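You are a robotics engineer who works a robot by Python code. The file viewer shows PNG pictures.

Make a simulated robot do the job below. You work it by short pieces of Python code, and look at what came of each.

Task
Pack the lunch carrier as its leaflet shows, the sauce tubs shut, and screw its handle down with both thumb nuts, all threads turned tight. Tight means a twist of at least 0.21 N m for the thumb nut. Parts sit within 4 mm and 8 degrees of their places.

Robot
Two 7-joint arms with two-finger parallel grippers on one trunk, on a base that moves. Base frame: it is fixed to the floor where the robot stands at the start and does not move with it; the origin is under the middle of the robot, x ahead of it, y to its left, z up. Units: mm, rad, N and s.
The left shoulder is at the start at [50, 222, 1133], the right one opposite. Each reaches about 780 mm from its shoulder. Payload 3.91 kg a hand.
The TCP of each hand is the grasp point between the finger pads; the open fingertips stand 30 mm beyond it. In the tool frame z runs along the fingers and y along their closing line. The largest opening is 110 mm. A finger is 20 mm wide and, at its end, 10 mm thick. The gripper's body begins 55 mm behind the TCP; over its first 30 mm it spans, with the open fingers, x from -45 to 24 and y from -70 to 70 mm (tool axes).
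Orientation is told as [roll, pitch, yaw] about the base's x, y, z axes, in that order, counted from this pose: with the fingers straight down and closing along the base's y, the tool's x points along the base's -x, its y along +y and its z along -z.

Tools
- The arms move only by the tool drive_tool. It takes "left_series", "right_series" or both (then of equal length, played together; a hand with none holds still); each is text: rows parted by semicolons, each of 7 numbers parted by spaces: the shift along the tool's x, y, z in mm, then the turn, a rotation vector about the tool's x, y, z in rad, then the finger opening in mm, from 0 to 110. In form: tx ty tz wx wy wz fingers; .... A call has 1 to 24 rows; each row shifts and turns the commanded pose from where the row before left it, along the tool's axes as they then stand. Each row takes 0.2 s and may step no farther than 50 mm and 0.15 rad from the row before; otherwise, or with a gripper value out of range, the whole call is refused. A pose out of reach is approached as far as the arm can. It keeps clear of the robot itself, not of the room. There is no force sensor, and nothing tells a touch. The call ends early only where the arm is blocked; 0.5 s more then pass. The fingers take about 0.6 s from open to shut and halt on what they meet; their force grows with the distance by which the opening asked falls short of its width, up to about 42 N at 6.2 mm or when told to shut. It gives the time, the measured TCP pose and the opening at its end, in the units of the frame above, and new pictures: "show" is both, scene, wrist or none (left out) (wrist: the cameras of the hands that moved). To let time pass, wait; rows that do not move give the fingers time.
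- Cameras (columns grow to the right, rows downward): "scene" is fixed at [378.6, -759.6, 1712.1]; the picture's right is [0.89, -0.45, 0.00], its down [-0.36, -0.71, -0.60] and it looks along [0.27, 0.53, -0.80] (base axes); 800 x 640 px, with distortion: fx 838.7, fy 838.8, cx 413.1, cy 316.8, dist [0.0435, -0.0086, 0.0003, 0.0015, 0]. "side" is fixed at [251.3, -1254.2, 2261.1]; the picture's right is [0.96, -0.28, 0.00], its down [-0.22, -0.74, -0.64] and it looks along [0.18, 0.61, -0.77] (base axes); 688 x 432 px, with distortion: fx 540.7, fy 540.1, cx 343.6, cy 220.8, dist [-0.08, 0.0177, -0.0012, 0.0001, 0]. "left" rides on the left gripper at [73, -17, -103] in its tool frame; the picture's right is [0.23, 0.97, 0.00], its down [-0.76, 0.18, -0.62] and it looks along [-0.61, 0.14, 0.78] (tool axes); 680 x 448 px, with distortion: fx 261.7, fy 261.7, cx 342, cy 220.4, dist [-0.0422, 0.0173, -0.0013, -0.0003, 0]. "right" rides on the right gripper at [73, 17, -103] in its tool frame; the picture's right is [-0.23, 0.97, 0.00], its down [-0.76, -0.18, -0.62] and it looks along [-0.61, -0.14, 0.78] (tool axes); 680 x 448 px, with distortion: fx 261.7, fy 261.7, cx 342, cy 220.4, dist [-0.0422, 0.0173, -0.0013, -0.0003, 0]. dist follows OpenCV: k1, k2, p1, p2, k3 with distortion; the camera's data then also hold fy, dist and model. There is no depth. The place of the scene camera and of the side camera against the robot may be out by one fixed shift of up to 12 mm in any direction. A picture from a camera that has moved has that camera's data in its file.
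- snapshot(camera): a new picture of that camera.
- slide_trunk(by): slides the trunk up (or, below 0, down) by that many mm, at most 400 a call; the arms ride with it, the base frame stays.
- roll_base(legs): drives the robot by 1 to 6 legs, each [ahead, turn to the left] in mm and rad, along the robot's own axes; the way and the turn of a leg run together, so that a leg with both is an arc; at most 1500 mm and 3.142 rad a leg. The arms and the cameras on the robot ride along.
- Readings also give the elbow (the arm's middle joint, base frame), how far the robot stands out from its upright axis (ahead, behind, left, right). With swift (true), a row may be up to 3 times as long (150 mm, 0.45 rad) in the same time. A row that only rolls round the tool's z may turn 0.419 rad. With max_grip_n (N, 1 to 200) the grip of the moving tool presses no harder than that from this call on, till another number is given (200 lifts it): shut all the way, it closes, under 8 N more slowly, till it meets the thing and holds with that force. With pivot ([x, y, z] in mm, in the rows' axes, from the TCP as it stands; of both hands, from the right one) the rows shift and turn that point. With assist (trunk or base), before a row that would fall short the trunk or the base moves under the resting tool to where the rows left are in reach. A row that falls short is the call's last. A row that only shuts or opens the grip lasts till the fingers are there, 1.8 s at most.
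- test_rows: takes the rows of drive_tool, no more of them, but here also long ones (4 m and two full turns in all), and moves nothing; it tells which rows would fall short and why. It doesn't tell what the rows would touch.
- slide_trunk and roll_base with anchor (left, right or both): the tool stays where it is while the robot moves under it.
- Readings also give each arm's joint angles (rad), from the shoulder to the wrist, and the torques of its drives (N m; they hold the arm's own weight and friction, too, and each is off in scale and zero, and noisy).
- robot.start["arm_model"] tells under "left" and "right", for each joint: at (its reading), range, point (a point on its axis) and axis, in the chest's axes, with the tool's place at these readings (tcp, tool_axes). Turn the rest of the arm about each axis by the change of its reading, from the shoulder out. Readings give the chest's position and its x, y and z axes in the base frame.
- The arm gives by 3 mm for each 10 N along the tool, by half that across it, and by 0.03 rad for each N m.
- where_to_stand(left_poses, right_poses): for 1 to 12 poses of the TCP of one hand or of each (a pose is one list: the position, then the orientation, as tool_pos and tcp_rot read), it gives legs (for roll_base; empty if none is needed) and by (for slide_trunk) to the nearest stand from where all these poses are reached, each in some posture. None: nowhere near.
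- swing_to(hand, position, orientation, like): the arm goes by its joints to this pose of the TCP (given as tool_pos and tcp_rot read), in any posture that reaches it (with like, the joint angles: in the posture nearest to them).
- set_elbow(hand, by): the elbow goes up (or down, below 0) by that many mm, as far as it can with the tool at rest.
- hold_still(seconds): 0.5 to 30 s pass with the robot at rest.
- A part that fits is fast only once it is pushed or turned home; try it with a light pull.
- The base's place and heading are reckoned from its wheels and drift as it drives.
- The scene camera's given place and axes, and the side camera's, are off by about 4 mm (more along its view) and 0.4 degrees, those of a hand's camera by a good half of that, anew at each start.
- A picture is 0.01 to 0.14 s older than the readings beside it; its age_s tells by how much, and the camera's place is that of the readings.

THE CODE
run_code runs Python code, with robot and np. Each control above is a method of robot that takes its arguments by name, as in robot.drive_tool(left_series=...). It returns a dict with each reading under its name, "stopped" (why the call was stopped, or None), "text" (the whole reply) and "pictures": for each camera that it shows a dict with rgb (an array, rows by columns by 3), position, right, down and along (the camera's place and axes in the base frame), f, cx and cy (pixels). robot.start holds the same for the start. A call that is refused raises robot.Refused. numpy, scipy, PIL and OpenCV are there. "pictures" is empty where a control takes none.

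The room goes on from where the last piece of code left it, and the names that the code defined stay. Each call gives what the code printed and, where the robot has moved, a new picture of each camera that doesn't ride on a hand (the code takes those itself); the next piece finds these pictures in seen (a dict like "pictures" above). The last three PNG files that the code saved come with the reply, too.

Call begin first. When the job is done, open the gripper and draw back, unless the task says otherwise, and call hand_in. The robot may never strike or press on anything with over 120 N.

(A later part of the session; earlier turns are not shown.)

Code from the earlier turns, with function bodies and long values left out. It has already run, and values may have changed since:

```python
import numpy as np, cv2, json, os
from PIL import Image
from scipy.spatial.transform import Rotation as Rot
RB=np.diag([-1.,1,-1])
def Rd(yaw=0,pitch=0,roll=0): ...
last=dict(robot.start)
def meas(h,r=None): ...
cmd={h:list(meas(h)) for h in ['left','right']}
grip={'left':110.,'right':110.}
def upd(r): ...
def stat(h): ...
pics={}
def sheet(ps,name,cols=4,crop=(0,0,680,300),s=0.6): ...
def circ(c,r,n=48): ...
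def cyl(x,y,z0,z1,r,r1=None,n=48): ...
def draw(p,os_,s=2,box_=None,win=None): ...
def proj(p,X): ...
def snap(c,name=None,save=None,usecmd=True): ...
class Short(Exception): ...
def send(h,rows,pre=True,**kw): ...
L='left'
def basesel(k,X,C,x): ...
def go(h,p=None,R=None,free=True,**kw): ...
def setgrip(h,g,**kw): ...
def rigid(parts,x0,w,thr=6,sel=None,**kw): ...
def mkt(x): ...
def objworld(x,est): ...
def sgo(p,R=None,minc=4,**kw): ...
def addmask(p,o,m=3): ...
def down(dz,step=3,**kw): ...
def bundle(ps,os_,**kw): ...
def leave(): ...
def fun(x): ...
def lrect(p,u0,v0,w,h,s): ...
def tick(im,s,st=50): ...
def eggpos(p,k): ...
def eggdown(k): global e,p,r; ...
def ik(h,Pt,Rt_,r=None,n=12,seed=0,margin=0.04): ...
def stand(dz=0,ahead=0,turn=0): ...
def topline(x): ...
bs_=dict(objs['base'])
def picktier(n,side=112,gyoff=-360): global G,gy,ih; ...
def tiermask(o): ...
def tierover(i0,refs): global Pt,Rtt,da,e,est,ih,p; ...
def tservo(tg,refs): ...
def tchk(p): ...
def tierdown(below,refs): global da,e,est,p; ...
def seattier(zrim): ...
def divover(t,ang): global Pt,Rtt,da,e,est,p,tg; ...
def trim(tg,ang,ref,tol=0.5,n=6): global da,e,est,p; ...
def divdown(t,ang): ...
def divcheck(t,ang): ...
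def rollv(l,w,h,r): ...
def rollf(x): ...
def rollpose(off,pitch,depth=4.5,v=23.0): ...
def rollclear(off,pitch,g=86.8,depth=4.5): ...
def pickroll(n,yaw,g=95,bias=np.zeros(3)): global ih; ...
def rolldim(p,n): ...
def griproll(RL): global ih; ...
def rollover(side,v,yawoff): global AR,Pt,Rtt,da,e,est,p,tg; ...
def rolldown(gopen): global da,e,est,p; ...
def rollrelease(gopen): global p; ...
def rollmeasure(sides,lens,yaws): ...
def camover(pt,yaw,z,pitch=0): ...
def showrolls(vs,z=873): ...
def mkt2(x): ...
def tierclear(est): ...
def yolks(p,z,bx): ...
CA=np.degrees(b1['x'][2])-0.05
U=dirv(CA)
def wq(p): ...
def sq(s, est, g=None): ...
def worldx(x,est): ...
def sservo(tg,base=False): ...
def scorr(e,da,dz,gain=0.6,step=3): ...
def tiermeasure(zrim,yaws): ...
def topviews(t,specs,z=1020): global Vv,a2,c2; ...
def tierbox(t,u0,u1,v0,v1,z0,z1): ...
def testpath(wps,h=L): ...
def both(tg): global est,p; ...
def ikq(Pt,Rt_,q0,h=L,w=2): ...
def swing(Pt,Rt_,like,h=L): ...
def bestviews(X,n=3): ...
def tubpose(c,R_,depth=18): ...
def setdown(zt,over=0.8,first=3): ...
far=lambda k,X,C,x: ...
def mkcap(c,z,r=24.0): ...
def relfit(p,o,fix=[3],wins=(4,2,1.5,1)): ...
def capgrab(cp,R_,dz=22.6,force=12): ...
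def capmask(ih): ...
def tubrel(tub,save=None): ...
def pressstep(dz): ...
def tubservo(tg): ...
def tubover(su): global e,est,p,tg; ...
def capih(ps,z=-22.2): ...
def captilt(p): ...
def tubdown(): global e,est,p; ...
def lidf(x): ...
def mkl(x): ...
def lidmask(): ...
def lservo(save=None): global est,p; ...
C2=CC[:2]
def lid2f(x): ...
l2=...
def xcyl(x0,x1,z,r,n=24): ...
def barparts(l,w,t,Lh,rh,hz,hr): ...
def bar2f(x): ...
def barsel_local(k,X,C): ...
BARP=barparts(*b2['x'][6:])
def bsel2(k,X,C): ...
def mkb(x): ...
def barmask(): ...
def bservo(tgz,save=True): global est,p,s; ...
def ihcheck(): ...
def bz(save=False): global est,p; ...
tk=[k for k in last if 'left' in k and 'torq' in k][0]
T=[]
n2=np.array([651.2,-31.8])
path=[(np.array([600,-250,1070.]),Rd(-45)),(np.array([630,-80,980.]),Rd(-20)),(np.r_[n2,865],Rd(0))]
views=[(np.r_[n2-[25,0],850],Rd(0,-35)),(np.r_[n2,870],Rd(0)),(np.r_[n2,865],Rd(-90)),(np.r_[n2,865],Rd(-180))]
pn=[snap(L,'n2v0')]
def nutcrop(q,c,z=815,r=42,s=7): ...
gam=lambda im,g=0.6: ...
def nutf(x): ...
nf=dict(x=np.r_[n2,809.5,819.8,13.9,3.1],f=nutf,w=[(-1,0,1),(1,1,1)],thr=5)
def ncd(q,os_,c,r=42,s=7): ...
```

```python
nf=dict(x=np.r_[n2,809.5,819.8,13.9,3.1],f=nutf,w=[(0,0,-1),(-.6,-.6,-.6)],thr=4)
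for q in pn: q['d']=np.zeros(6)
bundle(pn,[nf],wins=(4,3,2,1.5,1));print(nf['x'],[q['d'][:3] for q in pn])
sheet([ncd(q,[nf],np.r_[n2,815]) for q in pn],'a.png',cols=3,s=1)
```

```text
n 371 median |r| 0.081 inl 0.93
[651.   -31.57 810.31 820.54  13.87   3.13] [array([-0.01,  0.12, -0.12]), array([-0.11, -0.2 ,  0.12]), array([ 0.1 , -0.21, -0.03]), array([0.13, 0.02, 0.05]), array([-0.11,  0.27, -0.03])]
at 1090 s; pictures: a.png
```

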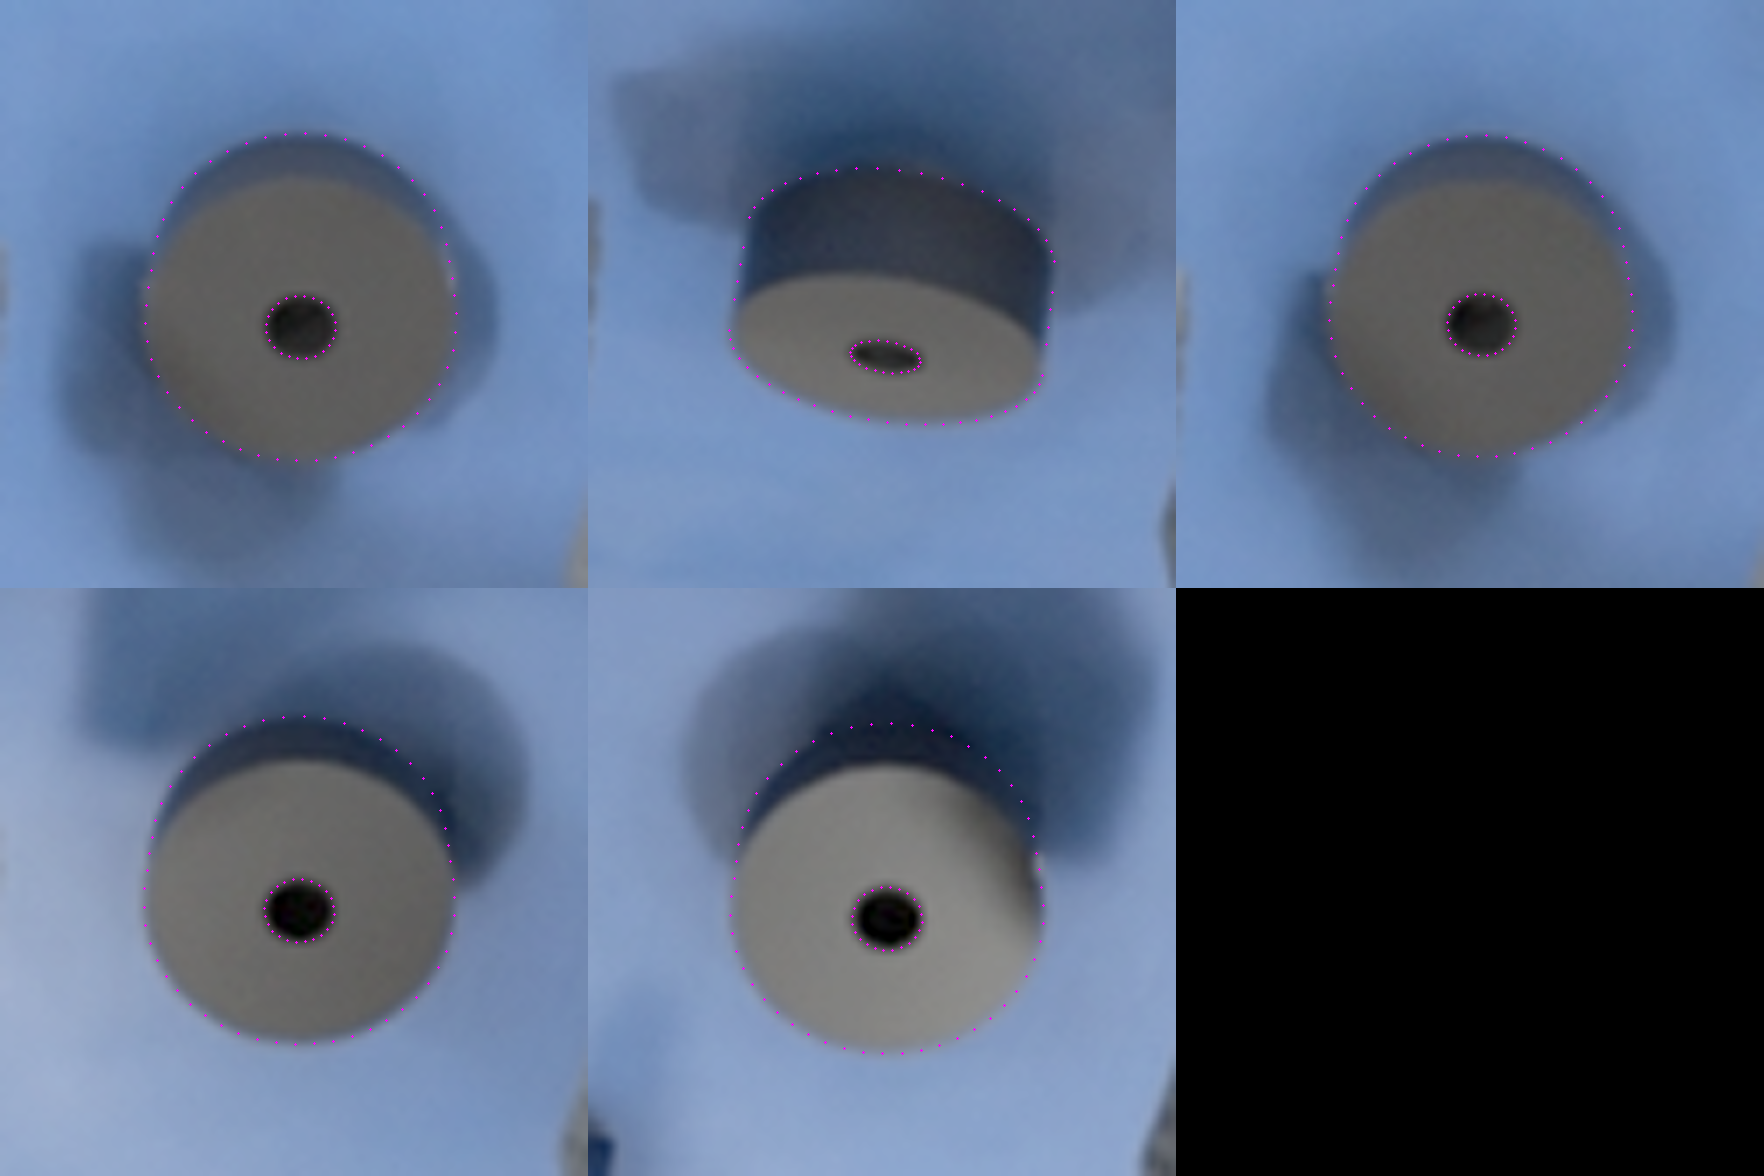

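```python
NP=[cyl(0,0,-10.2,0,13.87,n=48),circ((0,0,0),3.13,24)]
def mkn(x,w=[(0,0,-1),(-.6,-.6,-.6)]): return rigid(NP,x,w,4)
def nutrel(p,z=None,x0=None,w=[(0,0,-1),(-.6,-.6,-.6)],wins=(3,2,1.5,1)):
    # nut top centre in the hand frame
    x=np.r_[(0,0) if x0 is None else x0[:2],z if z is not None else x0[2],0,0,0]
    o=relfit(wq(p),mkn(x,w),fix=[3,4,5]+([2] if z is not None else []),wins=wins);return o
def nutservo(N,ztcp,gain=0.6,step=4,move_=True):
    p=snap(L);est=p['est'];F=est[1]@RB;x0=F.T@(N-est[0])
    o=nutrel(p,x0[2],x0);of=nutrel(p,None,o['x'])
    print('z %.2f'%est[0][2],'nut in hand',o['x'][:3],'free z',of['x'][:3],'tilt',np.degrees(est[1][:2,2]))
    if move_:
        d=F@np.r_[o['x'][:2],0]
        go(L,cmd[L][0]+gain*d*[1,1,0]+[0,0,ztcp-est[0][2]],free=False,quiet=True,step=step)
    return p,o
N2=np.r_[nf['x'][:2],nf['x'][3]]
setgrip(L,38)
nutservo(N2,852,0.8);nutservo(N2,843);nutservo(N2,838.8,0.5,2);p,o=nutservo(N2,0,move_=False)
Image.fromarray(draw(dict(wq(p),rgb=gam(p['rgb'])),[o],s=8,box_=(270,120,430,260))).save('a.png')
```

```text
gap 38.0 
z 864.04 nut in hand [ -0.9    0.75 -43.5 ] free z [ -0.84   0.76 -43.61] tilt [-0.09  0.08]
z 852.17 nut in hand [  0.43  -0.46 -31.63] free z [  0.77  -0.4  -32.18] tilt [-0.06  0.03]
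z 842.81 nut in hand [  0.04  -0.05 -22.28] free z [  0.45   0.03 -22.91] tilt [-0.1   0.14]
z 839.46 nut in hand [  0.12   0.01 -18.92] free z [  0.73   0.13 -19.82] tilt [-0.07  0.1 ]
at 1093 s; pictures: scene, side, a.png
```

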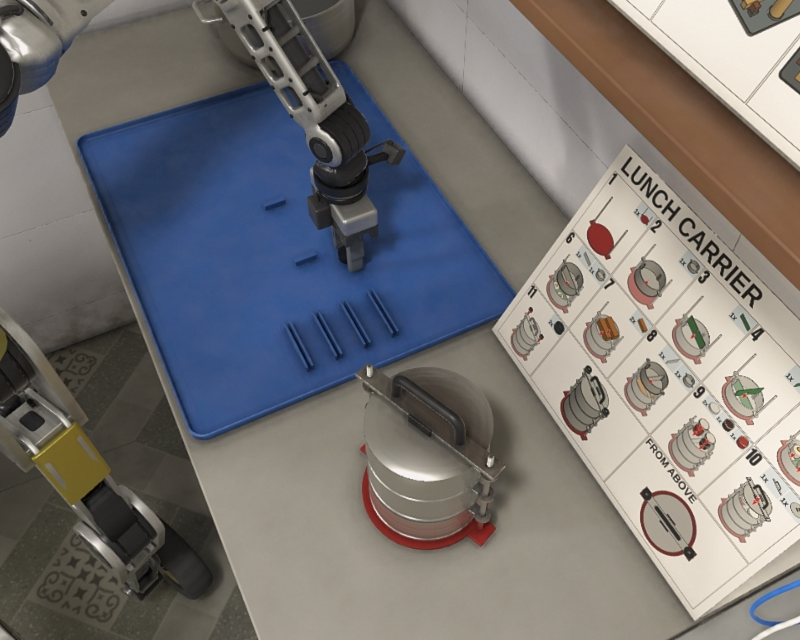

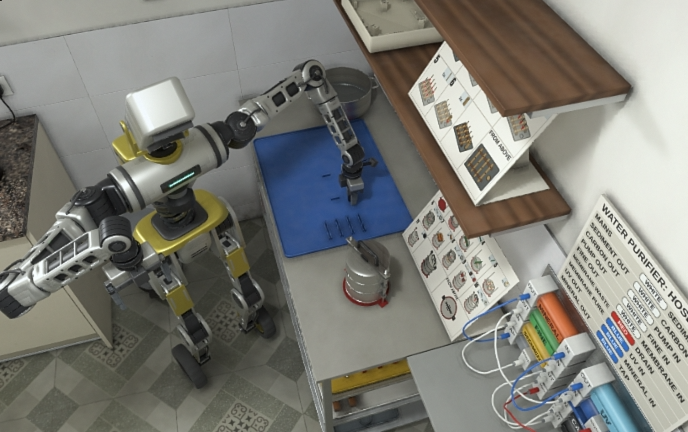

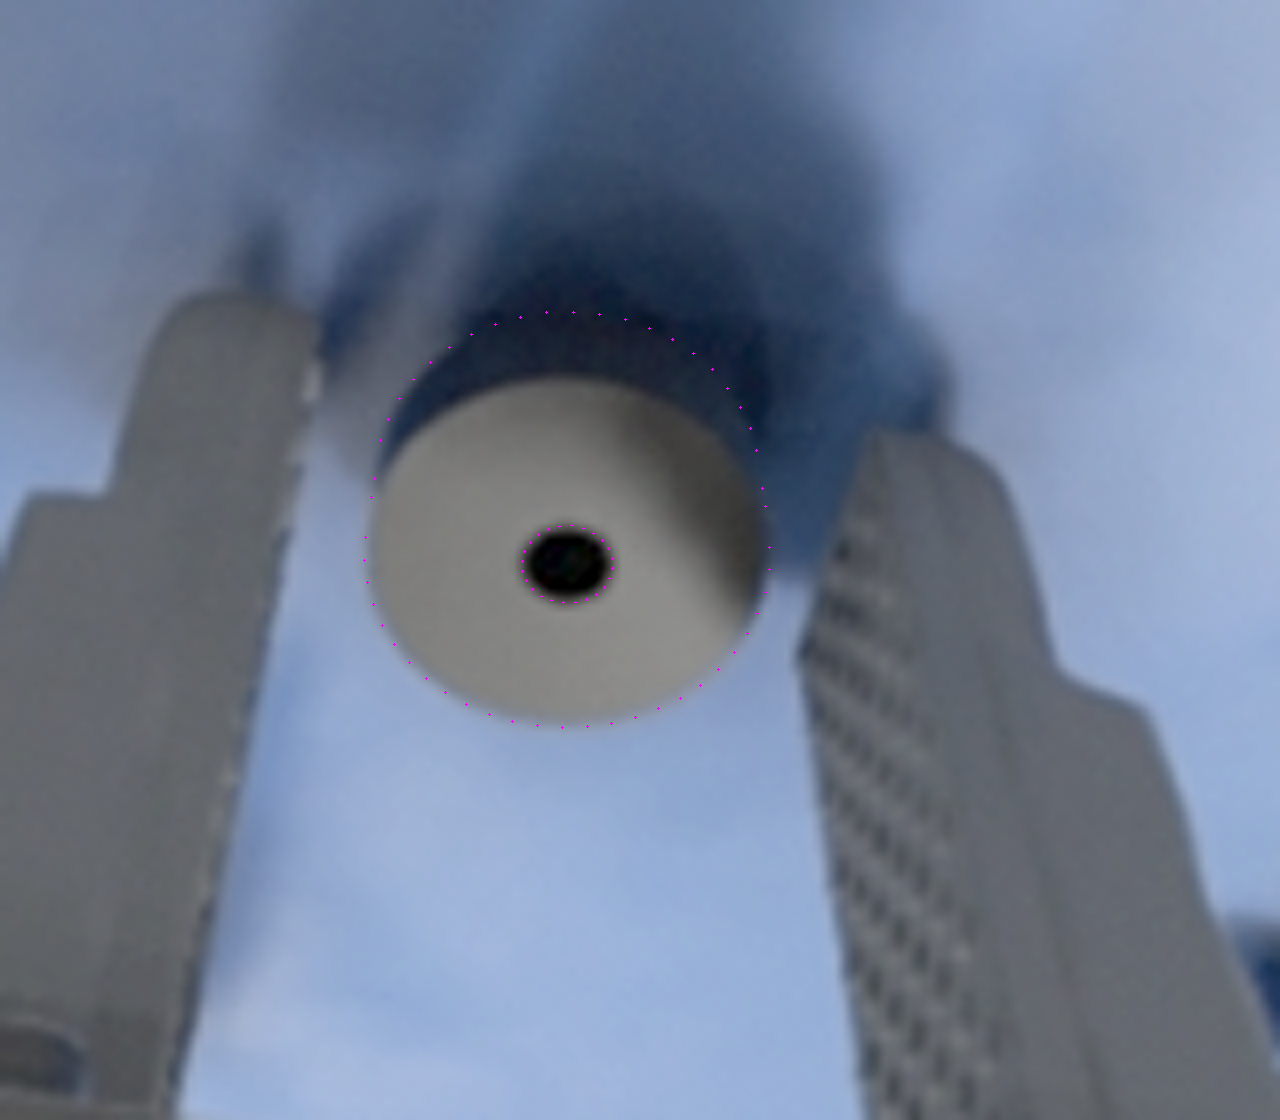

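```python
def q7(): return last['left_joint angles'][6]
def t7(): return last['left_joint torques'][6]
def yawof(R): F=R@RB;return np.degrees(np.arctan2(F[1,0],F[0,0]))
def roll(deg,dz=0,rs=0.15,g=None,**kw):
    # deg>0: clockwise seen from above (tightening); dz>0: down
    g=grip[L] if g is None else g;a=np.radians(deg);n=int(np.ceil(abs(a)/rs-1e-9))
    rows=[[0,0,dz/n,0,0,a/n,g]]*n
    assert abs(q7()-a)<2.95,(q7(),a)
    ok=send(L,rows,pre=False,**kw);grip[L]=g
    if not ok:
        cmd[L]=list(meas(L));raise Short('stopped')
    cmd[L]=[cmd[L][0]+cmd[L][1][:,2]*dz,cmd[L][1]@Rot.from_rotvec([0,0,a]).as_matrix()]
def tq(n=4):
    T=[]
    for i in range(n):
        upd(robot.hold_still(seconds=0.5));T.append(last['left_joint torques'])
    return np.mean(T,0)
for d in (-90,-90,-60,60,90,-45):
    roll(d,rs=0.3);a=t7();p,o=nutservo(N2,0,move_=False);print('   yaw %.1f'%yawof(cmd[L][1]),np.array(last['left_joint angles']),'t7',a,tq(2)[6],'world',objworld(o['x'],p['est'])[0],'hand',p['est'][0])
```

```text
z 839.19 nut in hand [  0.24  -0.7  -18.65] free z [  0.33  -0.68 -18.8 ] tilt [ 0.03 -0.12]
   yaw -90.0 [ 0.86  1.81 -1.78  1.77  1.57 -0.65 -0.48] t7 -0.15 -0.195 world [650.82 -31.22 820.54] hand [651.5  -30.94 839.19]
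z 838.21 nut in hand [ -0.75  -0.32 -17.67] free z [ -0.51  -0.26 -18.09] tilt [-0.    0.03]
   yaw 0.0 [ 0.9   1.8  -1.82  1.76  1.55 -0.65  1.1 ] t7 -0.13 -0.20500000000000002 world [650.39 -31.87 820.54] hand [651.13 -31.56 838.21]
z 839.12 nut in hand [ -0.51  -0.03 -18.57] free z [ -0.05   0.1  -19.39] tilt [-0.12  0.02]
   yaw 60.0 [ 0.87  1.81 -1.79  1.77  1.56 -0.66  2.14] t7 -0.16 -0.17 world [650.64 -32.26 820.54] hand [650.91 -31.81 839.12]
z 838.72 nut in hand [ -0.23   0.4  -18.18] free z [ -0.2    0.4  -18.22] tilt [0.01 0.02]
   yaw 0.0 [ 0.85  1.81 -1.76  1.78  1.56 -0.66  1.09] t7 -0.13 -0.16 world [650.29 -31.63 820.54] hand [650.51 -32.04 838.72]
z 839.13 nut in hand [ -0.52   0.18 -18.59] free z [ -0.07   0.26 -19.32] tilt [-0.15 -0.12]
   yaw -90.0 [ 0.81  1.82 -1.72  1.78  1.58 -0.66 -0.49] t7 -0.12 -0.13 world [650.89 -31.36 820.54] hand [650.76 -31.83 839.13]
z 838.92 nut in hand [ -1.01   0.11 -18.38] free z [ -0.74   0.17 -18.83] tilt [ 0.12 -0.06]
   yaw -45.0 [ 0.77  1.82 -1.7   1.79  1.58 -0.64  0.31] t7 -0.14 -0.2 world [650.12 -31.55 820.54] hand [650.71 -32.32 838.92]
at 1107 s; pictures: scene, side
```

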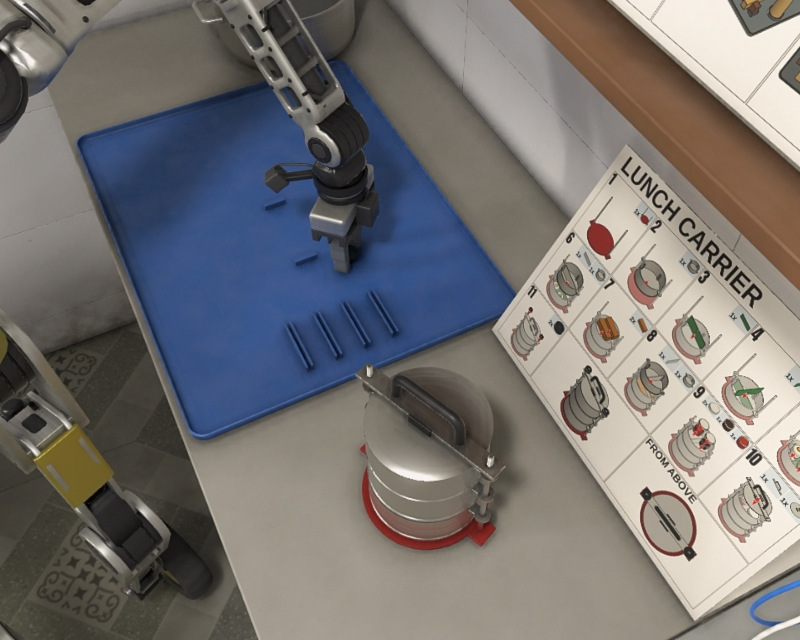

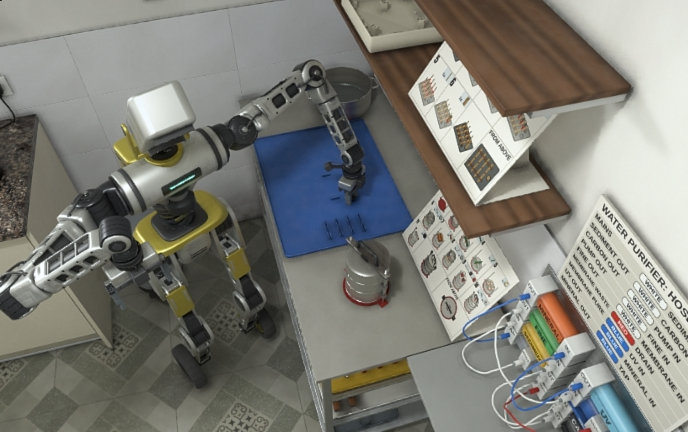

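```python
for i in range(4):
    p,o=nutservo(N2,0,move_=False);of=nutrel(p,None,o['x']);xm=0.5*(o['x'][:2]+of['x'][:2])
    if abs(xm[0])<0.2 and abs(xm[1])<0.5: break
    F=p['est'][1]@RB;go(L,cmd[L][0]+0.55*F@np.r_[xm,0],free=False,quiet=True)
setgrip(L,32);setgrip(L,0,max_grip_n=25)
p,o=nutservo(N2,0,move_=False);zin=o['x'][2]
down(-10,step=4);down(-40,step=15)
p=snap(L,'nutin');o=nutrel(p,zin,o['x']);of=nutrel(p,None,o['x']);print(o['x'][:3],of['x'][:3],last['left_finger_gap'])
o6=relfit(wq(p),mkn(o['x']),fix=[2,5],wins=(2,1.5,1));print(o6['x'][:3],np.degrees(o6['x'][3:]))
Image.fromarray(draw(dict(wq(p),rgb=gam(p['rgb'])),[o],s=8,box_=(270,120,430,260))).save('a.png')
```

```text
z 838.80 nut in hand [ -0.98   0.15 -18.26] free z [ -0.89   0.17 -18.4 ] tilt [ 0.14 -0.14]
z 838.80 nut in hand [ -1.     0.13 -18.26] free z [ -0.75   0.19 -18.67] tilt [ 0.14 -0.14]
z 839.52 nut in hand [  0.18  -0.31 -18.99] free z [  0.14  -0.32 -18.92] tilt [ 0.16 -0.08]
gap 31.6 
gap 25.3 
z 839.52 nut in hand [  1.01   0.16 -18.98] free z [  0.78   0.1  -18.6 ] tilt [ 0.15 -0.08]
[  1.15   0.18 -18.98] [  1.6   0.3 -19.8] 25.3
[  1.3    0.21 -18.98] [-0.81  1.93  0.  ]
at 1111 s; pictures: scene, side, a.png
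```

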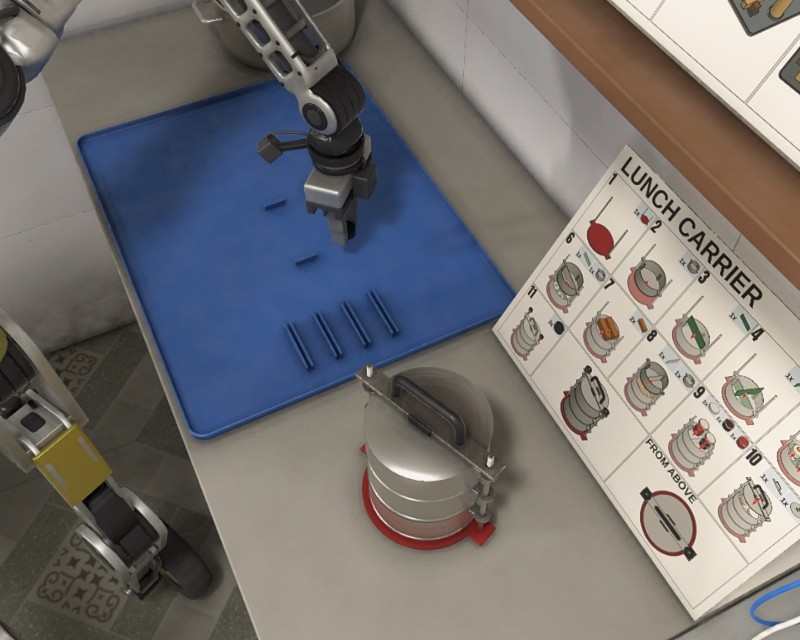

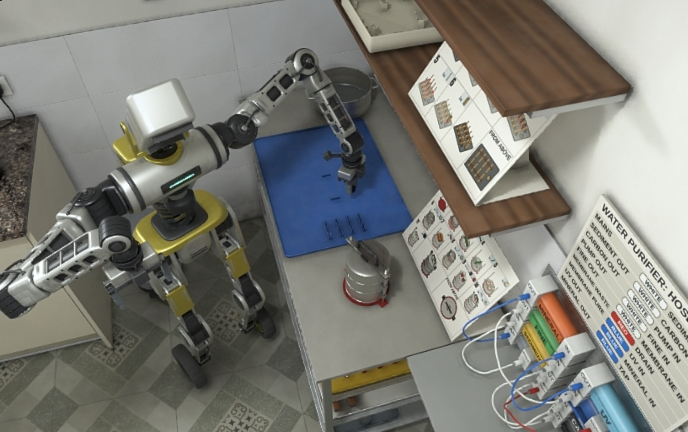

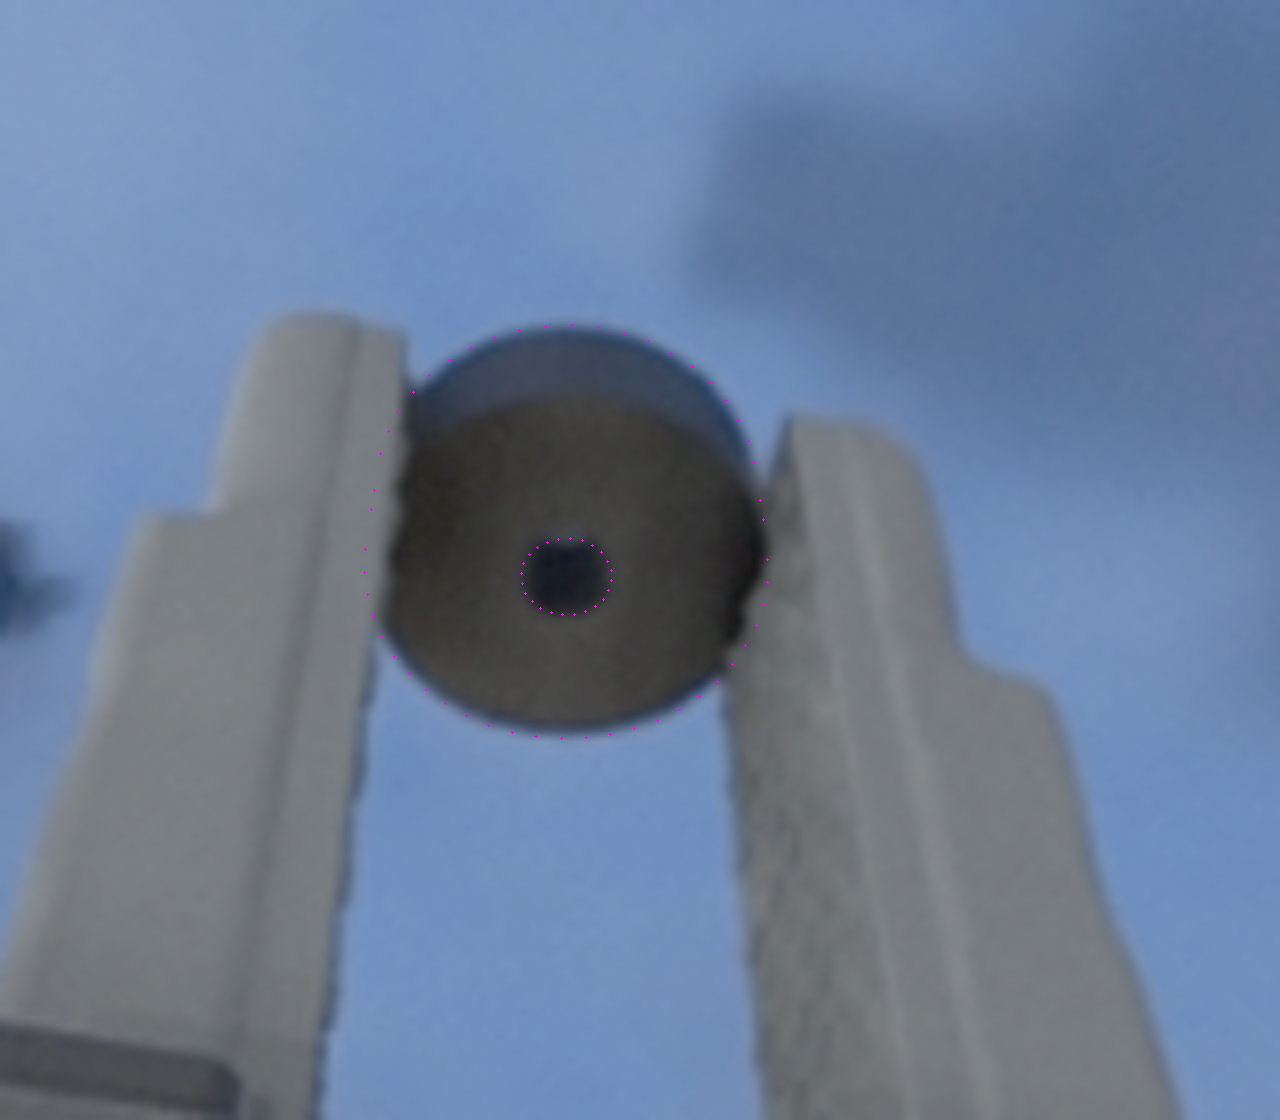

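```python
NP3=NP+[circ((0,0,0),13.87,48)]
def mkn3(x): return rigid(NP3,x,[None,(-.6,-.6,-.6),(1,0,-1)],3,lambda k,X,C: (np.abs(X[:,1])<11.5)&((k!=2)|(X[:,0]<-6)))
def nut6(p,x0,fix=[2,3,5]):
    return relfit(wq(p),mkn3(np.r_[x0[:3],0,0,0]),fix=fix,wins=(2,1.5,1,1))
def nrep(tag,z=None):
    p=snap(L);z=N2[2]-p['est'][0][2] if z is None else z
    o=nutrel(p,z,[0,0]);o6=nut6(p,o['x']);print(tag,'xy',o['x'][:3],'| tiltfit',o6['x'][:2],'%.1f deg'%np.degrees(o6['x'][4]),'gap',last['left_finger_gap']);return p,o
nrep('air',zin)
down(44,step=12);q=setdown(839.3,over=0.3,first=2.5)
nrep('down');setgrip(L,34,max_grip_n=200);p,o=nrep('open')
for i in range(4):
    p,o=nrep('servo');xm=o['x'][:2]
    if abs(xm[0])<0.25 and abs(xm[1])<0.5: break
    F=p['est'][1]@RB;go(L,cmd[L][0]+0.5*F@np.r_[xm,0],free=False,quiet=True)
setgrip(L,0,max_grip_n=5);nrep('5N');setgrip(L,0,max_grip_n=12);nrep('12N');setgrip(L,0,max_grip_n=20);p,o=nrep('20N')
```

```text
air xy [  1.15   0.21 -18.98] | tiltfit [1.1  0.24] -0.1 deg gap 25.3
z 2.362164896232798 hand-cmd [-0.92  0.35 -1.06]
z -0.019699738336612427 hand-cmd [-0.61  0.24 -0.78]
down xy [  0.85   0.12 -18.74] | tiltfit [0.85 0.14] 0.0 deg gap 25.3
gap 34.4 
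open xy [  0.83  -0.01 -18.61] | tiltfit [ 0.86 -0.01] 0.4 deg gap 34.4
servo xy [  0.83  -0.01 -18.61] | tiltfit [ 0.86 -0.  ] 0.4 deg gap 34.4
servo xy [  0.88   0.09 -18.67] | tiltfit [0.88 0.09] 0.1 deg gap 34.4
servo xy [ -0.03  -0.38 -18.41] | tiltfit [ 0.   -0.35] 0.5 deg gap 34.4
gap 25.7 
5N xy [ -0.49   0.06 -18.42] | tiltfit [-0.44  0.06] 0.5 deg gap 25.7
gap 25.5 
12N xy [ -0.49   0.06 -18.42] | tiltfit [-0.45  0.06] 0.5 deg gap 25.5
gap 25.0 
20N xy [ -0.48   0.06 -18.42] | tiltfit [-0.44  0.06] 0.6 deg gap 25.0
at 1117 s; pictures: scene, side
```

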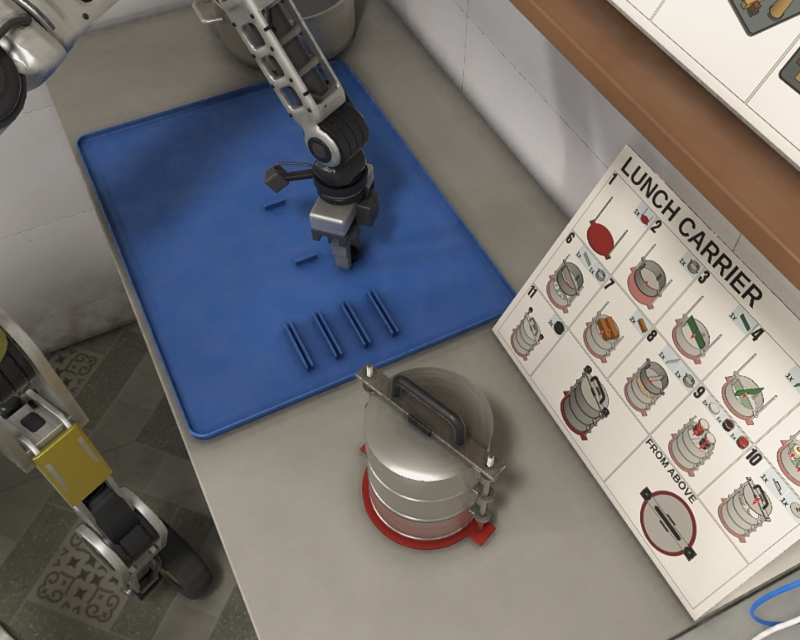

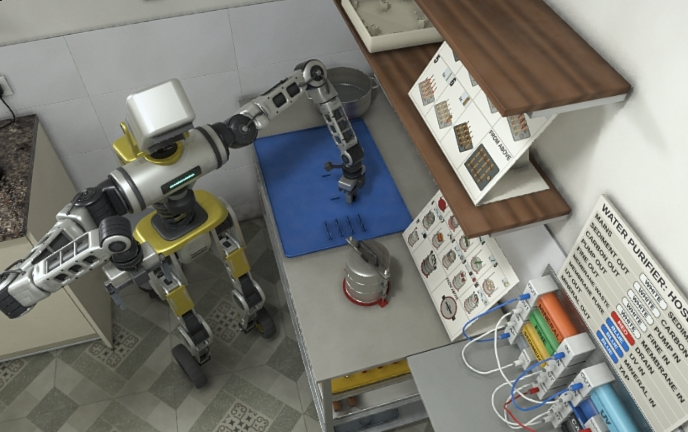

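```python
setgrip(L,31,max_grip_n=200)
for i in range(6):
    p,o=nrep('servo');xm=o['x'][:2]
    if abs(xm[0])<0.22 and abs(xm[1])<0.6: break
    F=p['est'][1]@RB;go(L,cmd[L][0]+0.5*F@np.r_[xm,0],free=False,quiet=True)
setgrip(L,0,max_grip_n=5);nrep('5N');setgrip(L,0,max_grip_n=20);p,o=nrep('20N');zin=o['x'][2]
down(-10,step=4);down(-40,step=15);p,o=nrep('air',zin);nin=o['x'].copy()
```

```text
gap 31.3 
servo xy [ -0.45   0.06 -18.42] | tiltfit [-0.43  0.09] 0.3 deg gap 31.3
servo xy [  0.38   0.58 -18.4 ] | tiltfit [0.42 0.58] 0.5 deg gap 31.3
servo xy [ -0.1   0.4 -18.4] | tiltfit [-0.07  0.4 ] 0.5 deg gap 31.3
gap 25.5 
5N xy [ -0.23   0.06 -18.37] | tiltfit [-0.2   0.08] 0.5 deg gap 25.5
gap 25.3 
20N xy [ -0.24   0.07 -18.37] | tiltfit [-0.21  0.07] 0.5 deg gap 25.3
air xy [ -0.06   0.1  -18.37] | tiltfit [-0.14  0.15] 0.0 deg gap 25.3
at 1122 s; pictures: scene, side
```

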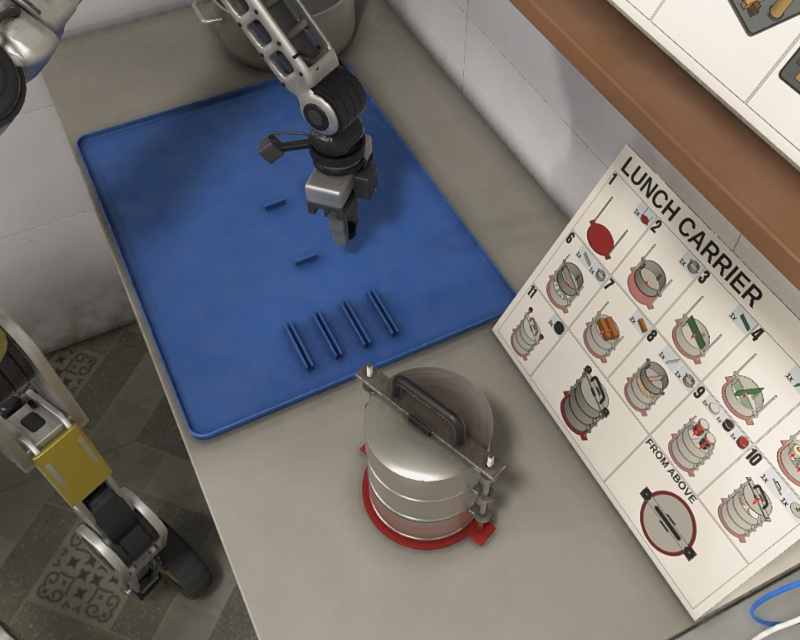

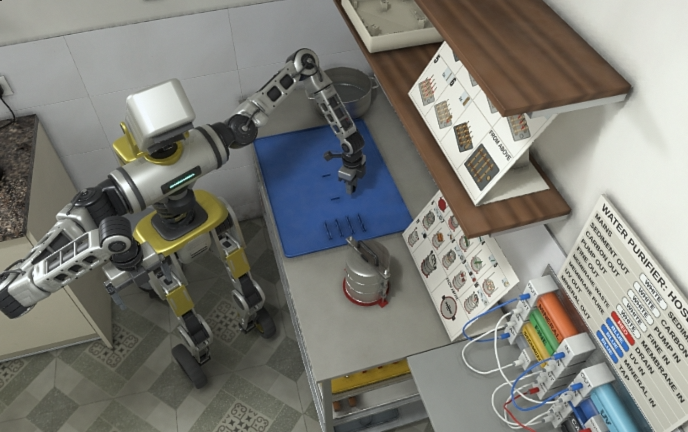

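```python
RF=C2+79*U[:2];RN=C2-79*U[:2]
path=[(np.array([640,-80,1020.]),Rd(-45)),(np.array([620,-250,1075.]),Rd(-55)),(np.r_[RF,1075],Rd(CA)),(np.r_[RF,1046],Rd(CA))]
print(testpath(path+[(np.r_[RF,1046],Rd(CA-90)),(np.r_[RF,1046],Rd(CA-180)),(np.r_[RF,1046],Rd(CA-90)),(np.r_[RF,1046],Rd(CA)),(np.r_[RF,1046],Rd(CA+90)),(np.r_[RF,995],Rd(CA+90))]))
for P_,R_ in path: go(L,P_,R_,quiet=True,free=False,step=30 if P_[2]!=1046 else 12)
stat(L)
def nutmask(): return rigid([cyl(0,0,-10.5,0,14,n=32),cyl(0,0,-15,-10,8,n=16)],nin,None)
pv=[]
for d in (90,90,-180,-90):
    roll(d,rs=0.3);p=snap(L);addmask(p,nutmask());pv.append(p);print(yawof(cmd[L][1]),np.array(last['left_joint angles']),p['est'][0]-cmd[L][0])
sheet([cv2.resize(q['rgb'][0:290,180:520],None,fx=2.8,fy=2.8,interpolation=cv2.INTER_CUBIC) for q in pv],'a.png',cols=2,s=1)
```

```text
every row is in reach
left t=1128 pos [ 613.3 -464.7 1044.6] rpy [  0.11  -0.   -68.12] gap 25.3 err [-1.32 -0.67 -1.4 ] rerr [ 0.04 -0.11 -0.11] q [ 1.34  0.69 -1.08  1.08  1.25 -1.78  0.26] 
-158.01137405113937 [ 1.38  0.71 -1.16  1.08  1.31 -1.74 -1.3 ] [-1.05 -0.32 -0.83]
111.98862594886064 [ 1.41  0.72 -1.23  1.07  1.35 -1.72 -2.87] [-1.01 -0.39 -1.21]
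-68.01137405113936 [ 1.32  0.69 -1.06  1.09  1.23 -1.78  0.26] [-1.18  0.13 -1.08]
21.988625948860623 [ 1.29  0.67 -0.97  1.07  1.17 -1.82  1.81] [-1.41  0.13 -1.37]
at 1136 s; pictures: scene, side, a.png
```

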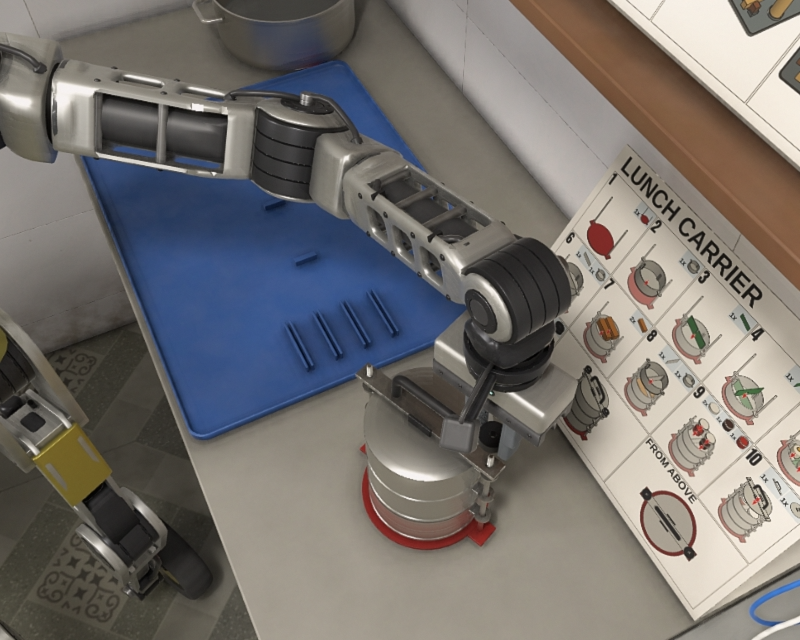

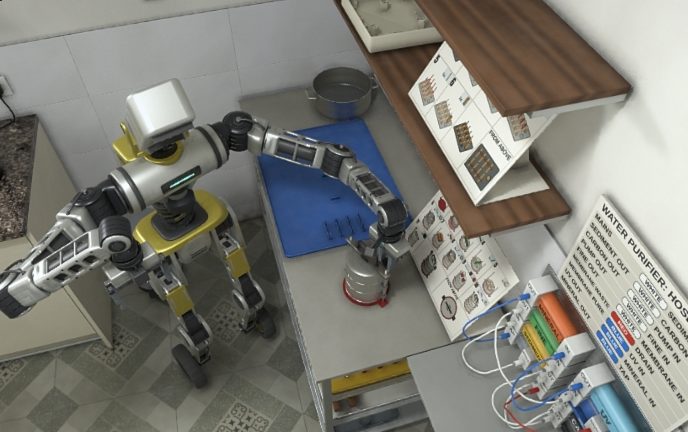

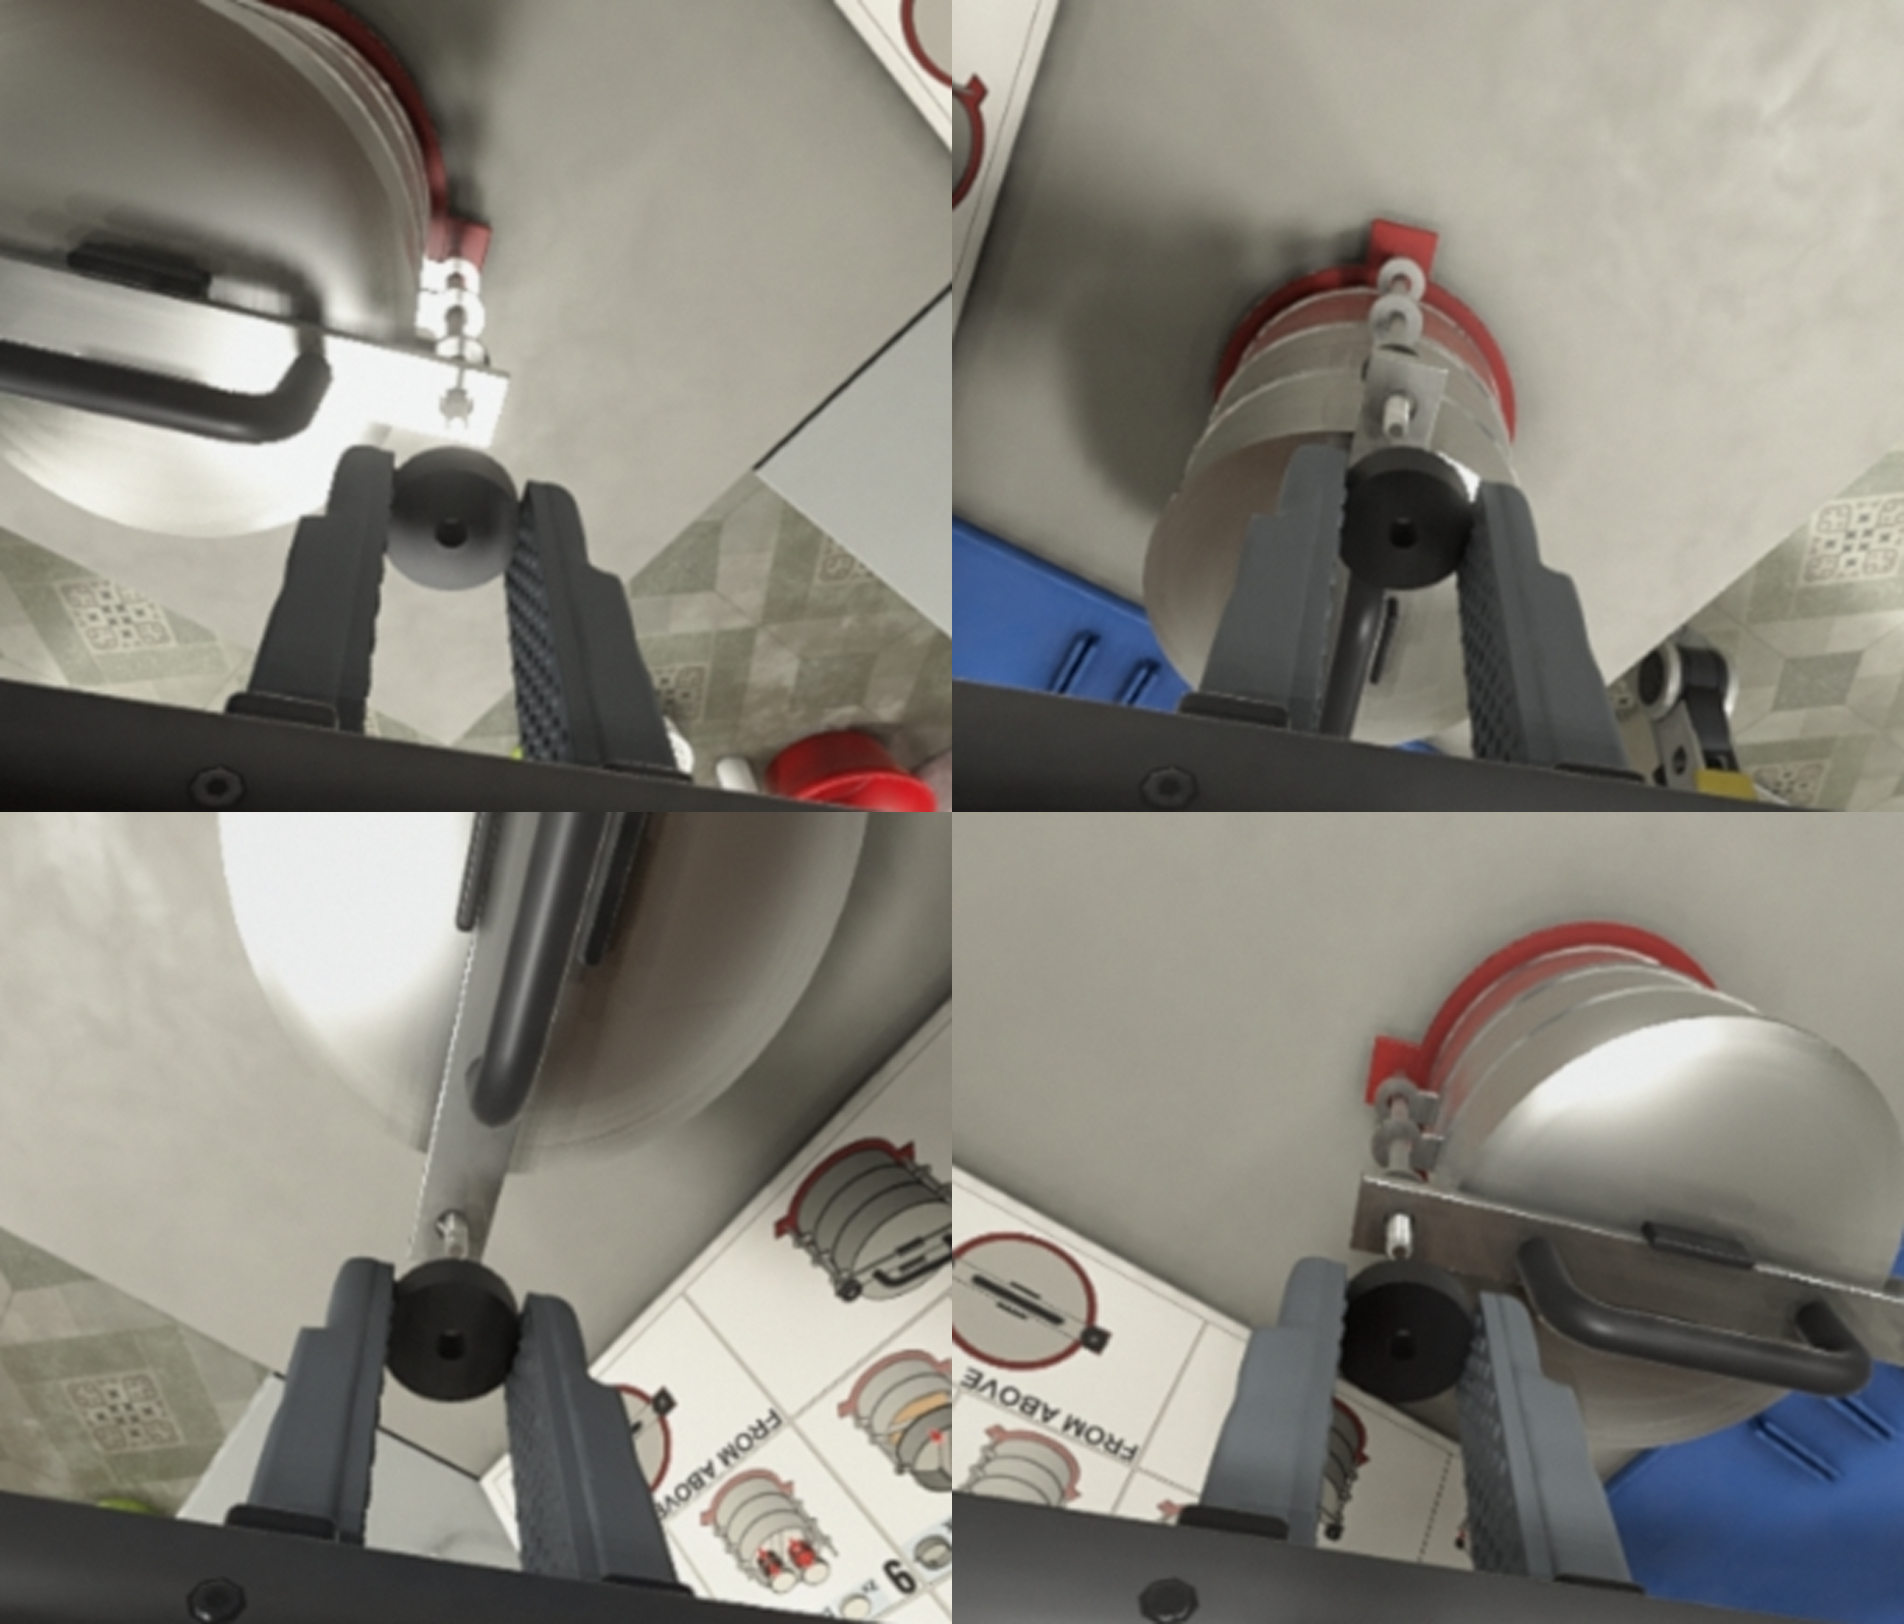

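```python
def wsel(k,X,C):
    if k==0: return (X[:,2]>-1)&(np.abs(X[:,0])>20)
    if k in(1,2): return np.zeros(len(X),bool)
    return np.abs(X[:,0])<26
barw=rigid(BARP,np.r_[C2,965.1,0,0,np.radians(CA)],None,6,wsel);barw['fix']=[3]
def mkbb():
    bb=dict(bs_);bb['sel']=lambda k,X,C,x:(k<2)&basesel(k,X,C,x)&((X[:,:2]-x[:2])@(C[:2]-x[:2])>3000);bb['fix']=list(range(10));return bb
def stubf(x): return [cyl(x[0],x[1],966.5,x[2]-1,x[3],n=24)]
stub=dict(x=np.r_[RF,979.1,3.0],f=stubf,w=None,thr=8,fix=[2],sel=lambda k,X,C,x:(X[:,2]>967.5)&(X[:,2]<977.5))
l2['fix']=list(range(12))
allp=pv+[pics['baron']]
for q in allp: q['sp']=1.0;q['sr']=0.08;q['d']=np.zeros(6)
bundle(allp,[barw,l2,mkbb(),stub],wins=(3,2,1.5,1))
print(barw['x'][:3],np.degrees(barw['x'][3:]),'stub',stub['x'],RF,[q['d'][:3] for q in allp])
print([ (q['est'][0]+q['d'][:3])-np.r_[RF,0] for q in pv])
sheet([ncd(dict(q),[barw,stub,bs_],np.r_[RF,972],r=34,s=12) for q in pv],'a.png',cols=2,s=1)
```

```text
n 1382 median |r| 0.202 inl 0.84
[ 584.83 -390.64  965.24] [  0.     0.05 -68.39] stub [ 614.83 -464.04  979.1     3.02] [ 614.62 -464.03] [array([-1.96, -0.  ,  0.16]), array([-0.73, -0.08,  0.55]), array([-0.38,  0.25,  0.14]), array([ 0.09, -0.42,  0.67]), array([-1.01,  0.48,  1.1 ])]
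[array([  -3.01,   -0.32, 1045.33]), array([  -1.74,   -0.47, 1045.35]), array([  -1.56,    0.38, 1045.06]), array([  -1.32,   -0.29, 1045.3 ])]
at 1136 s; pictures: a.png
```

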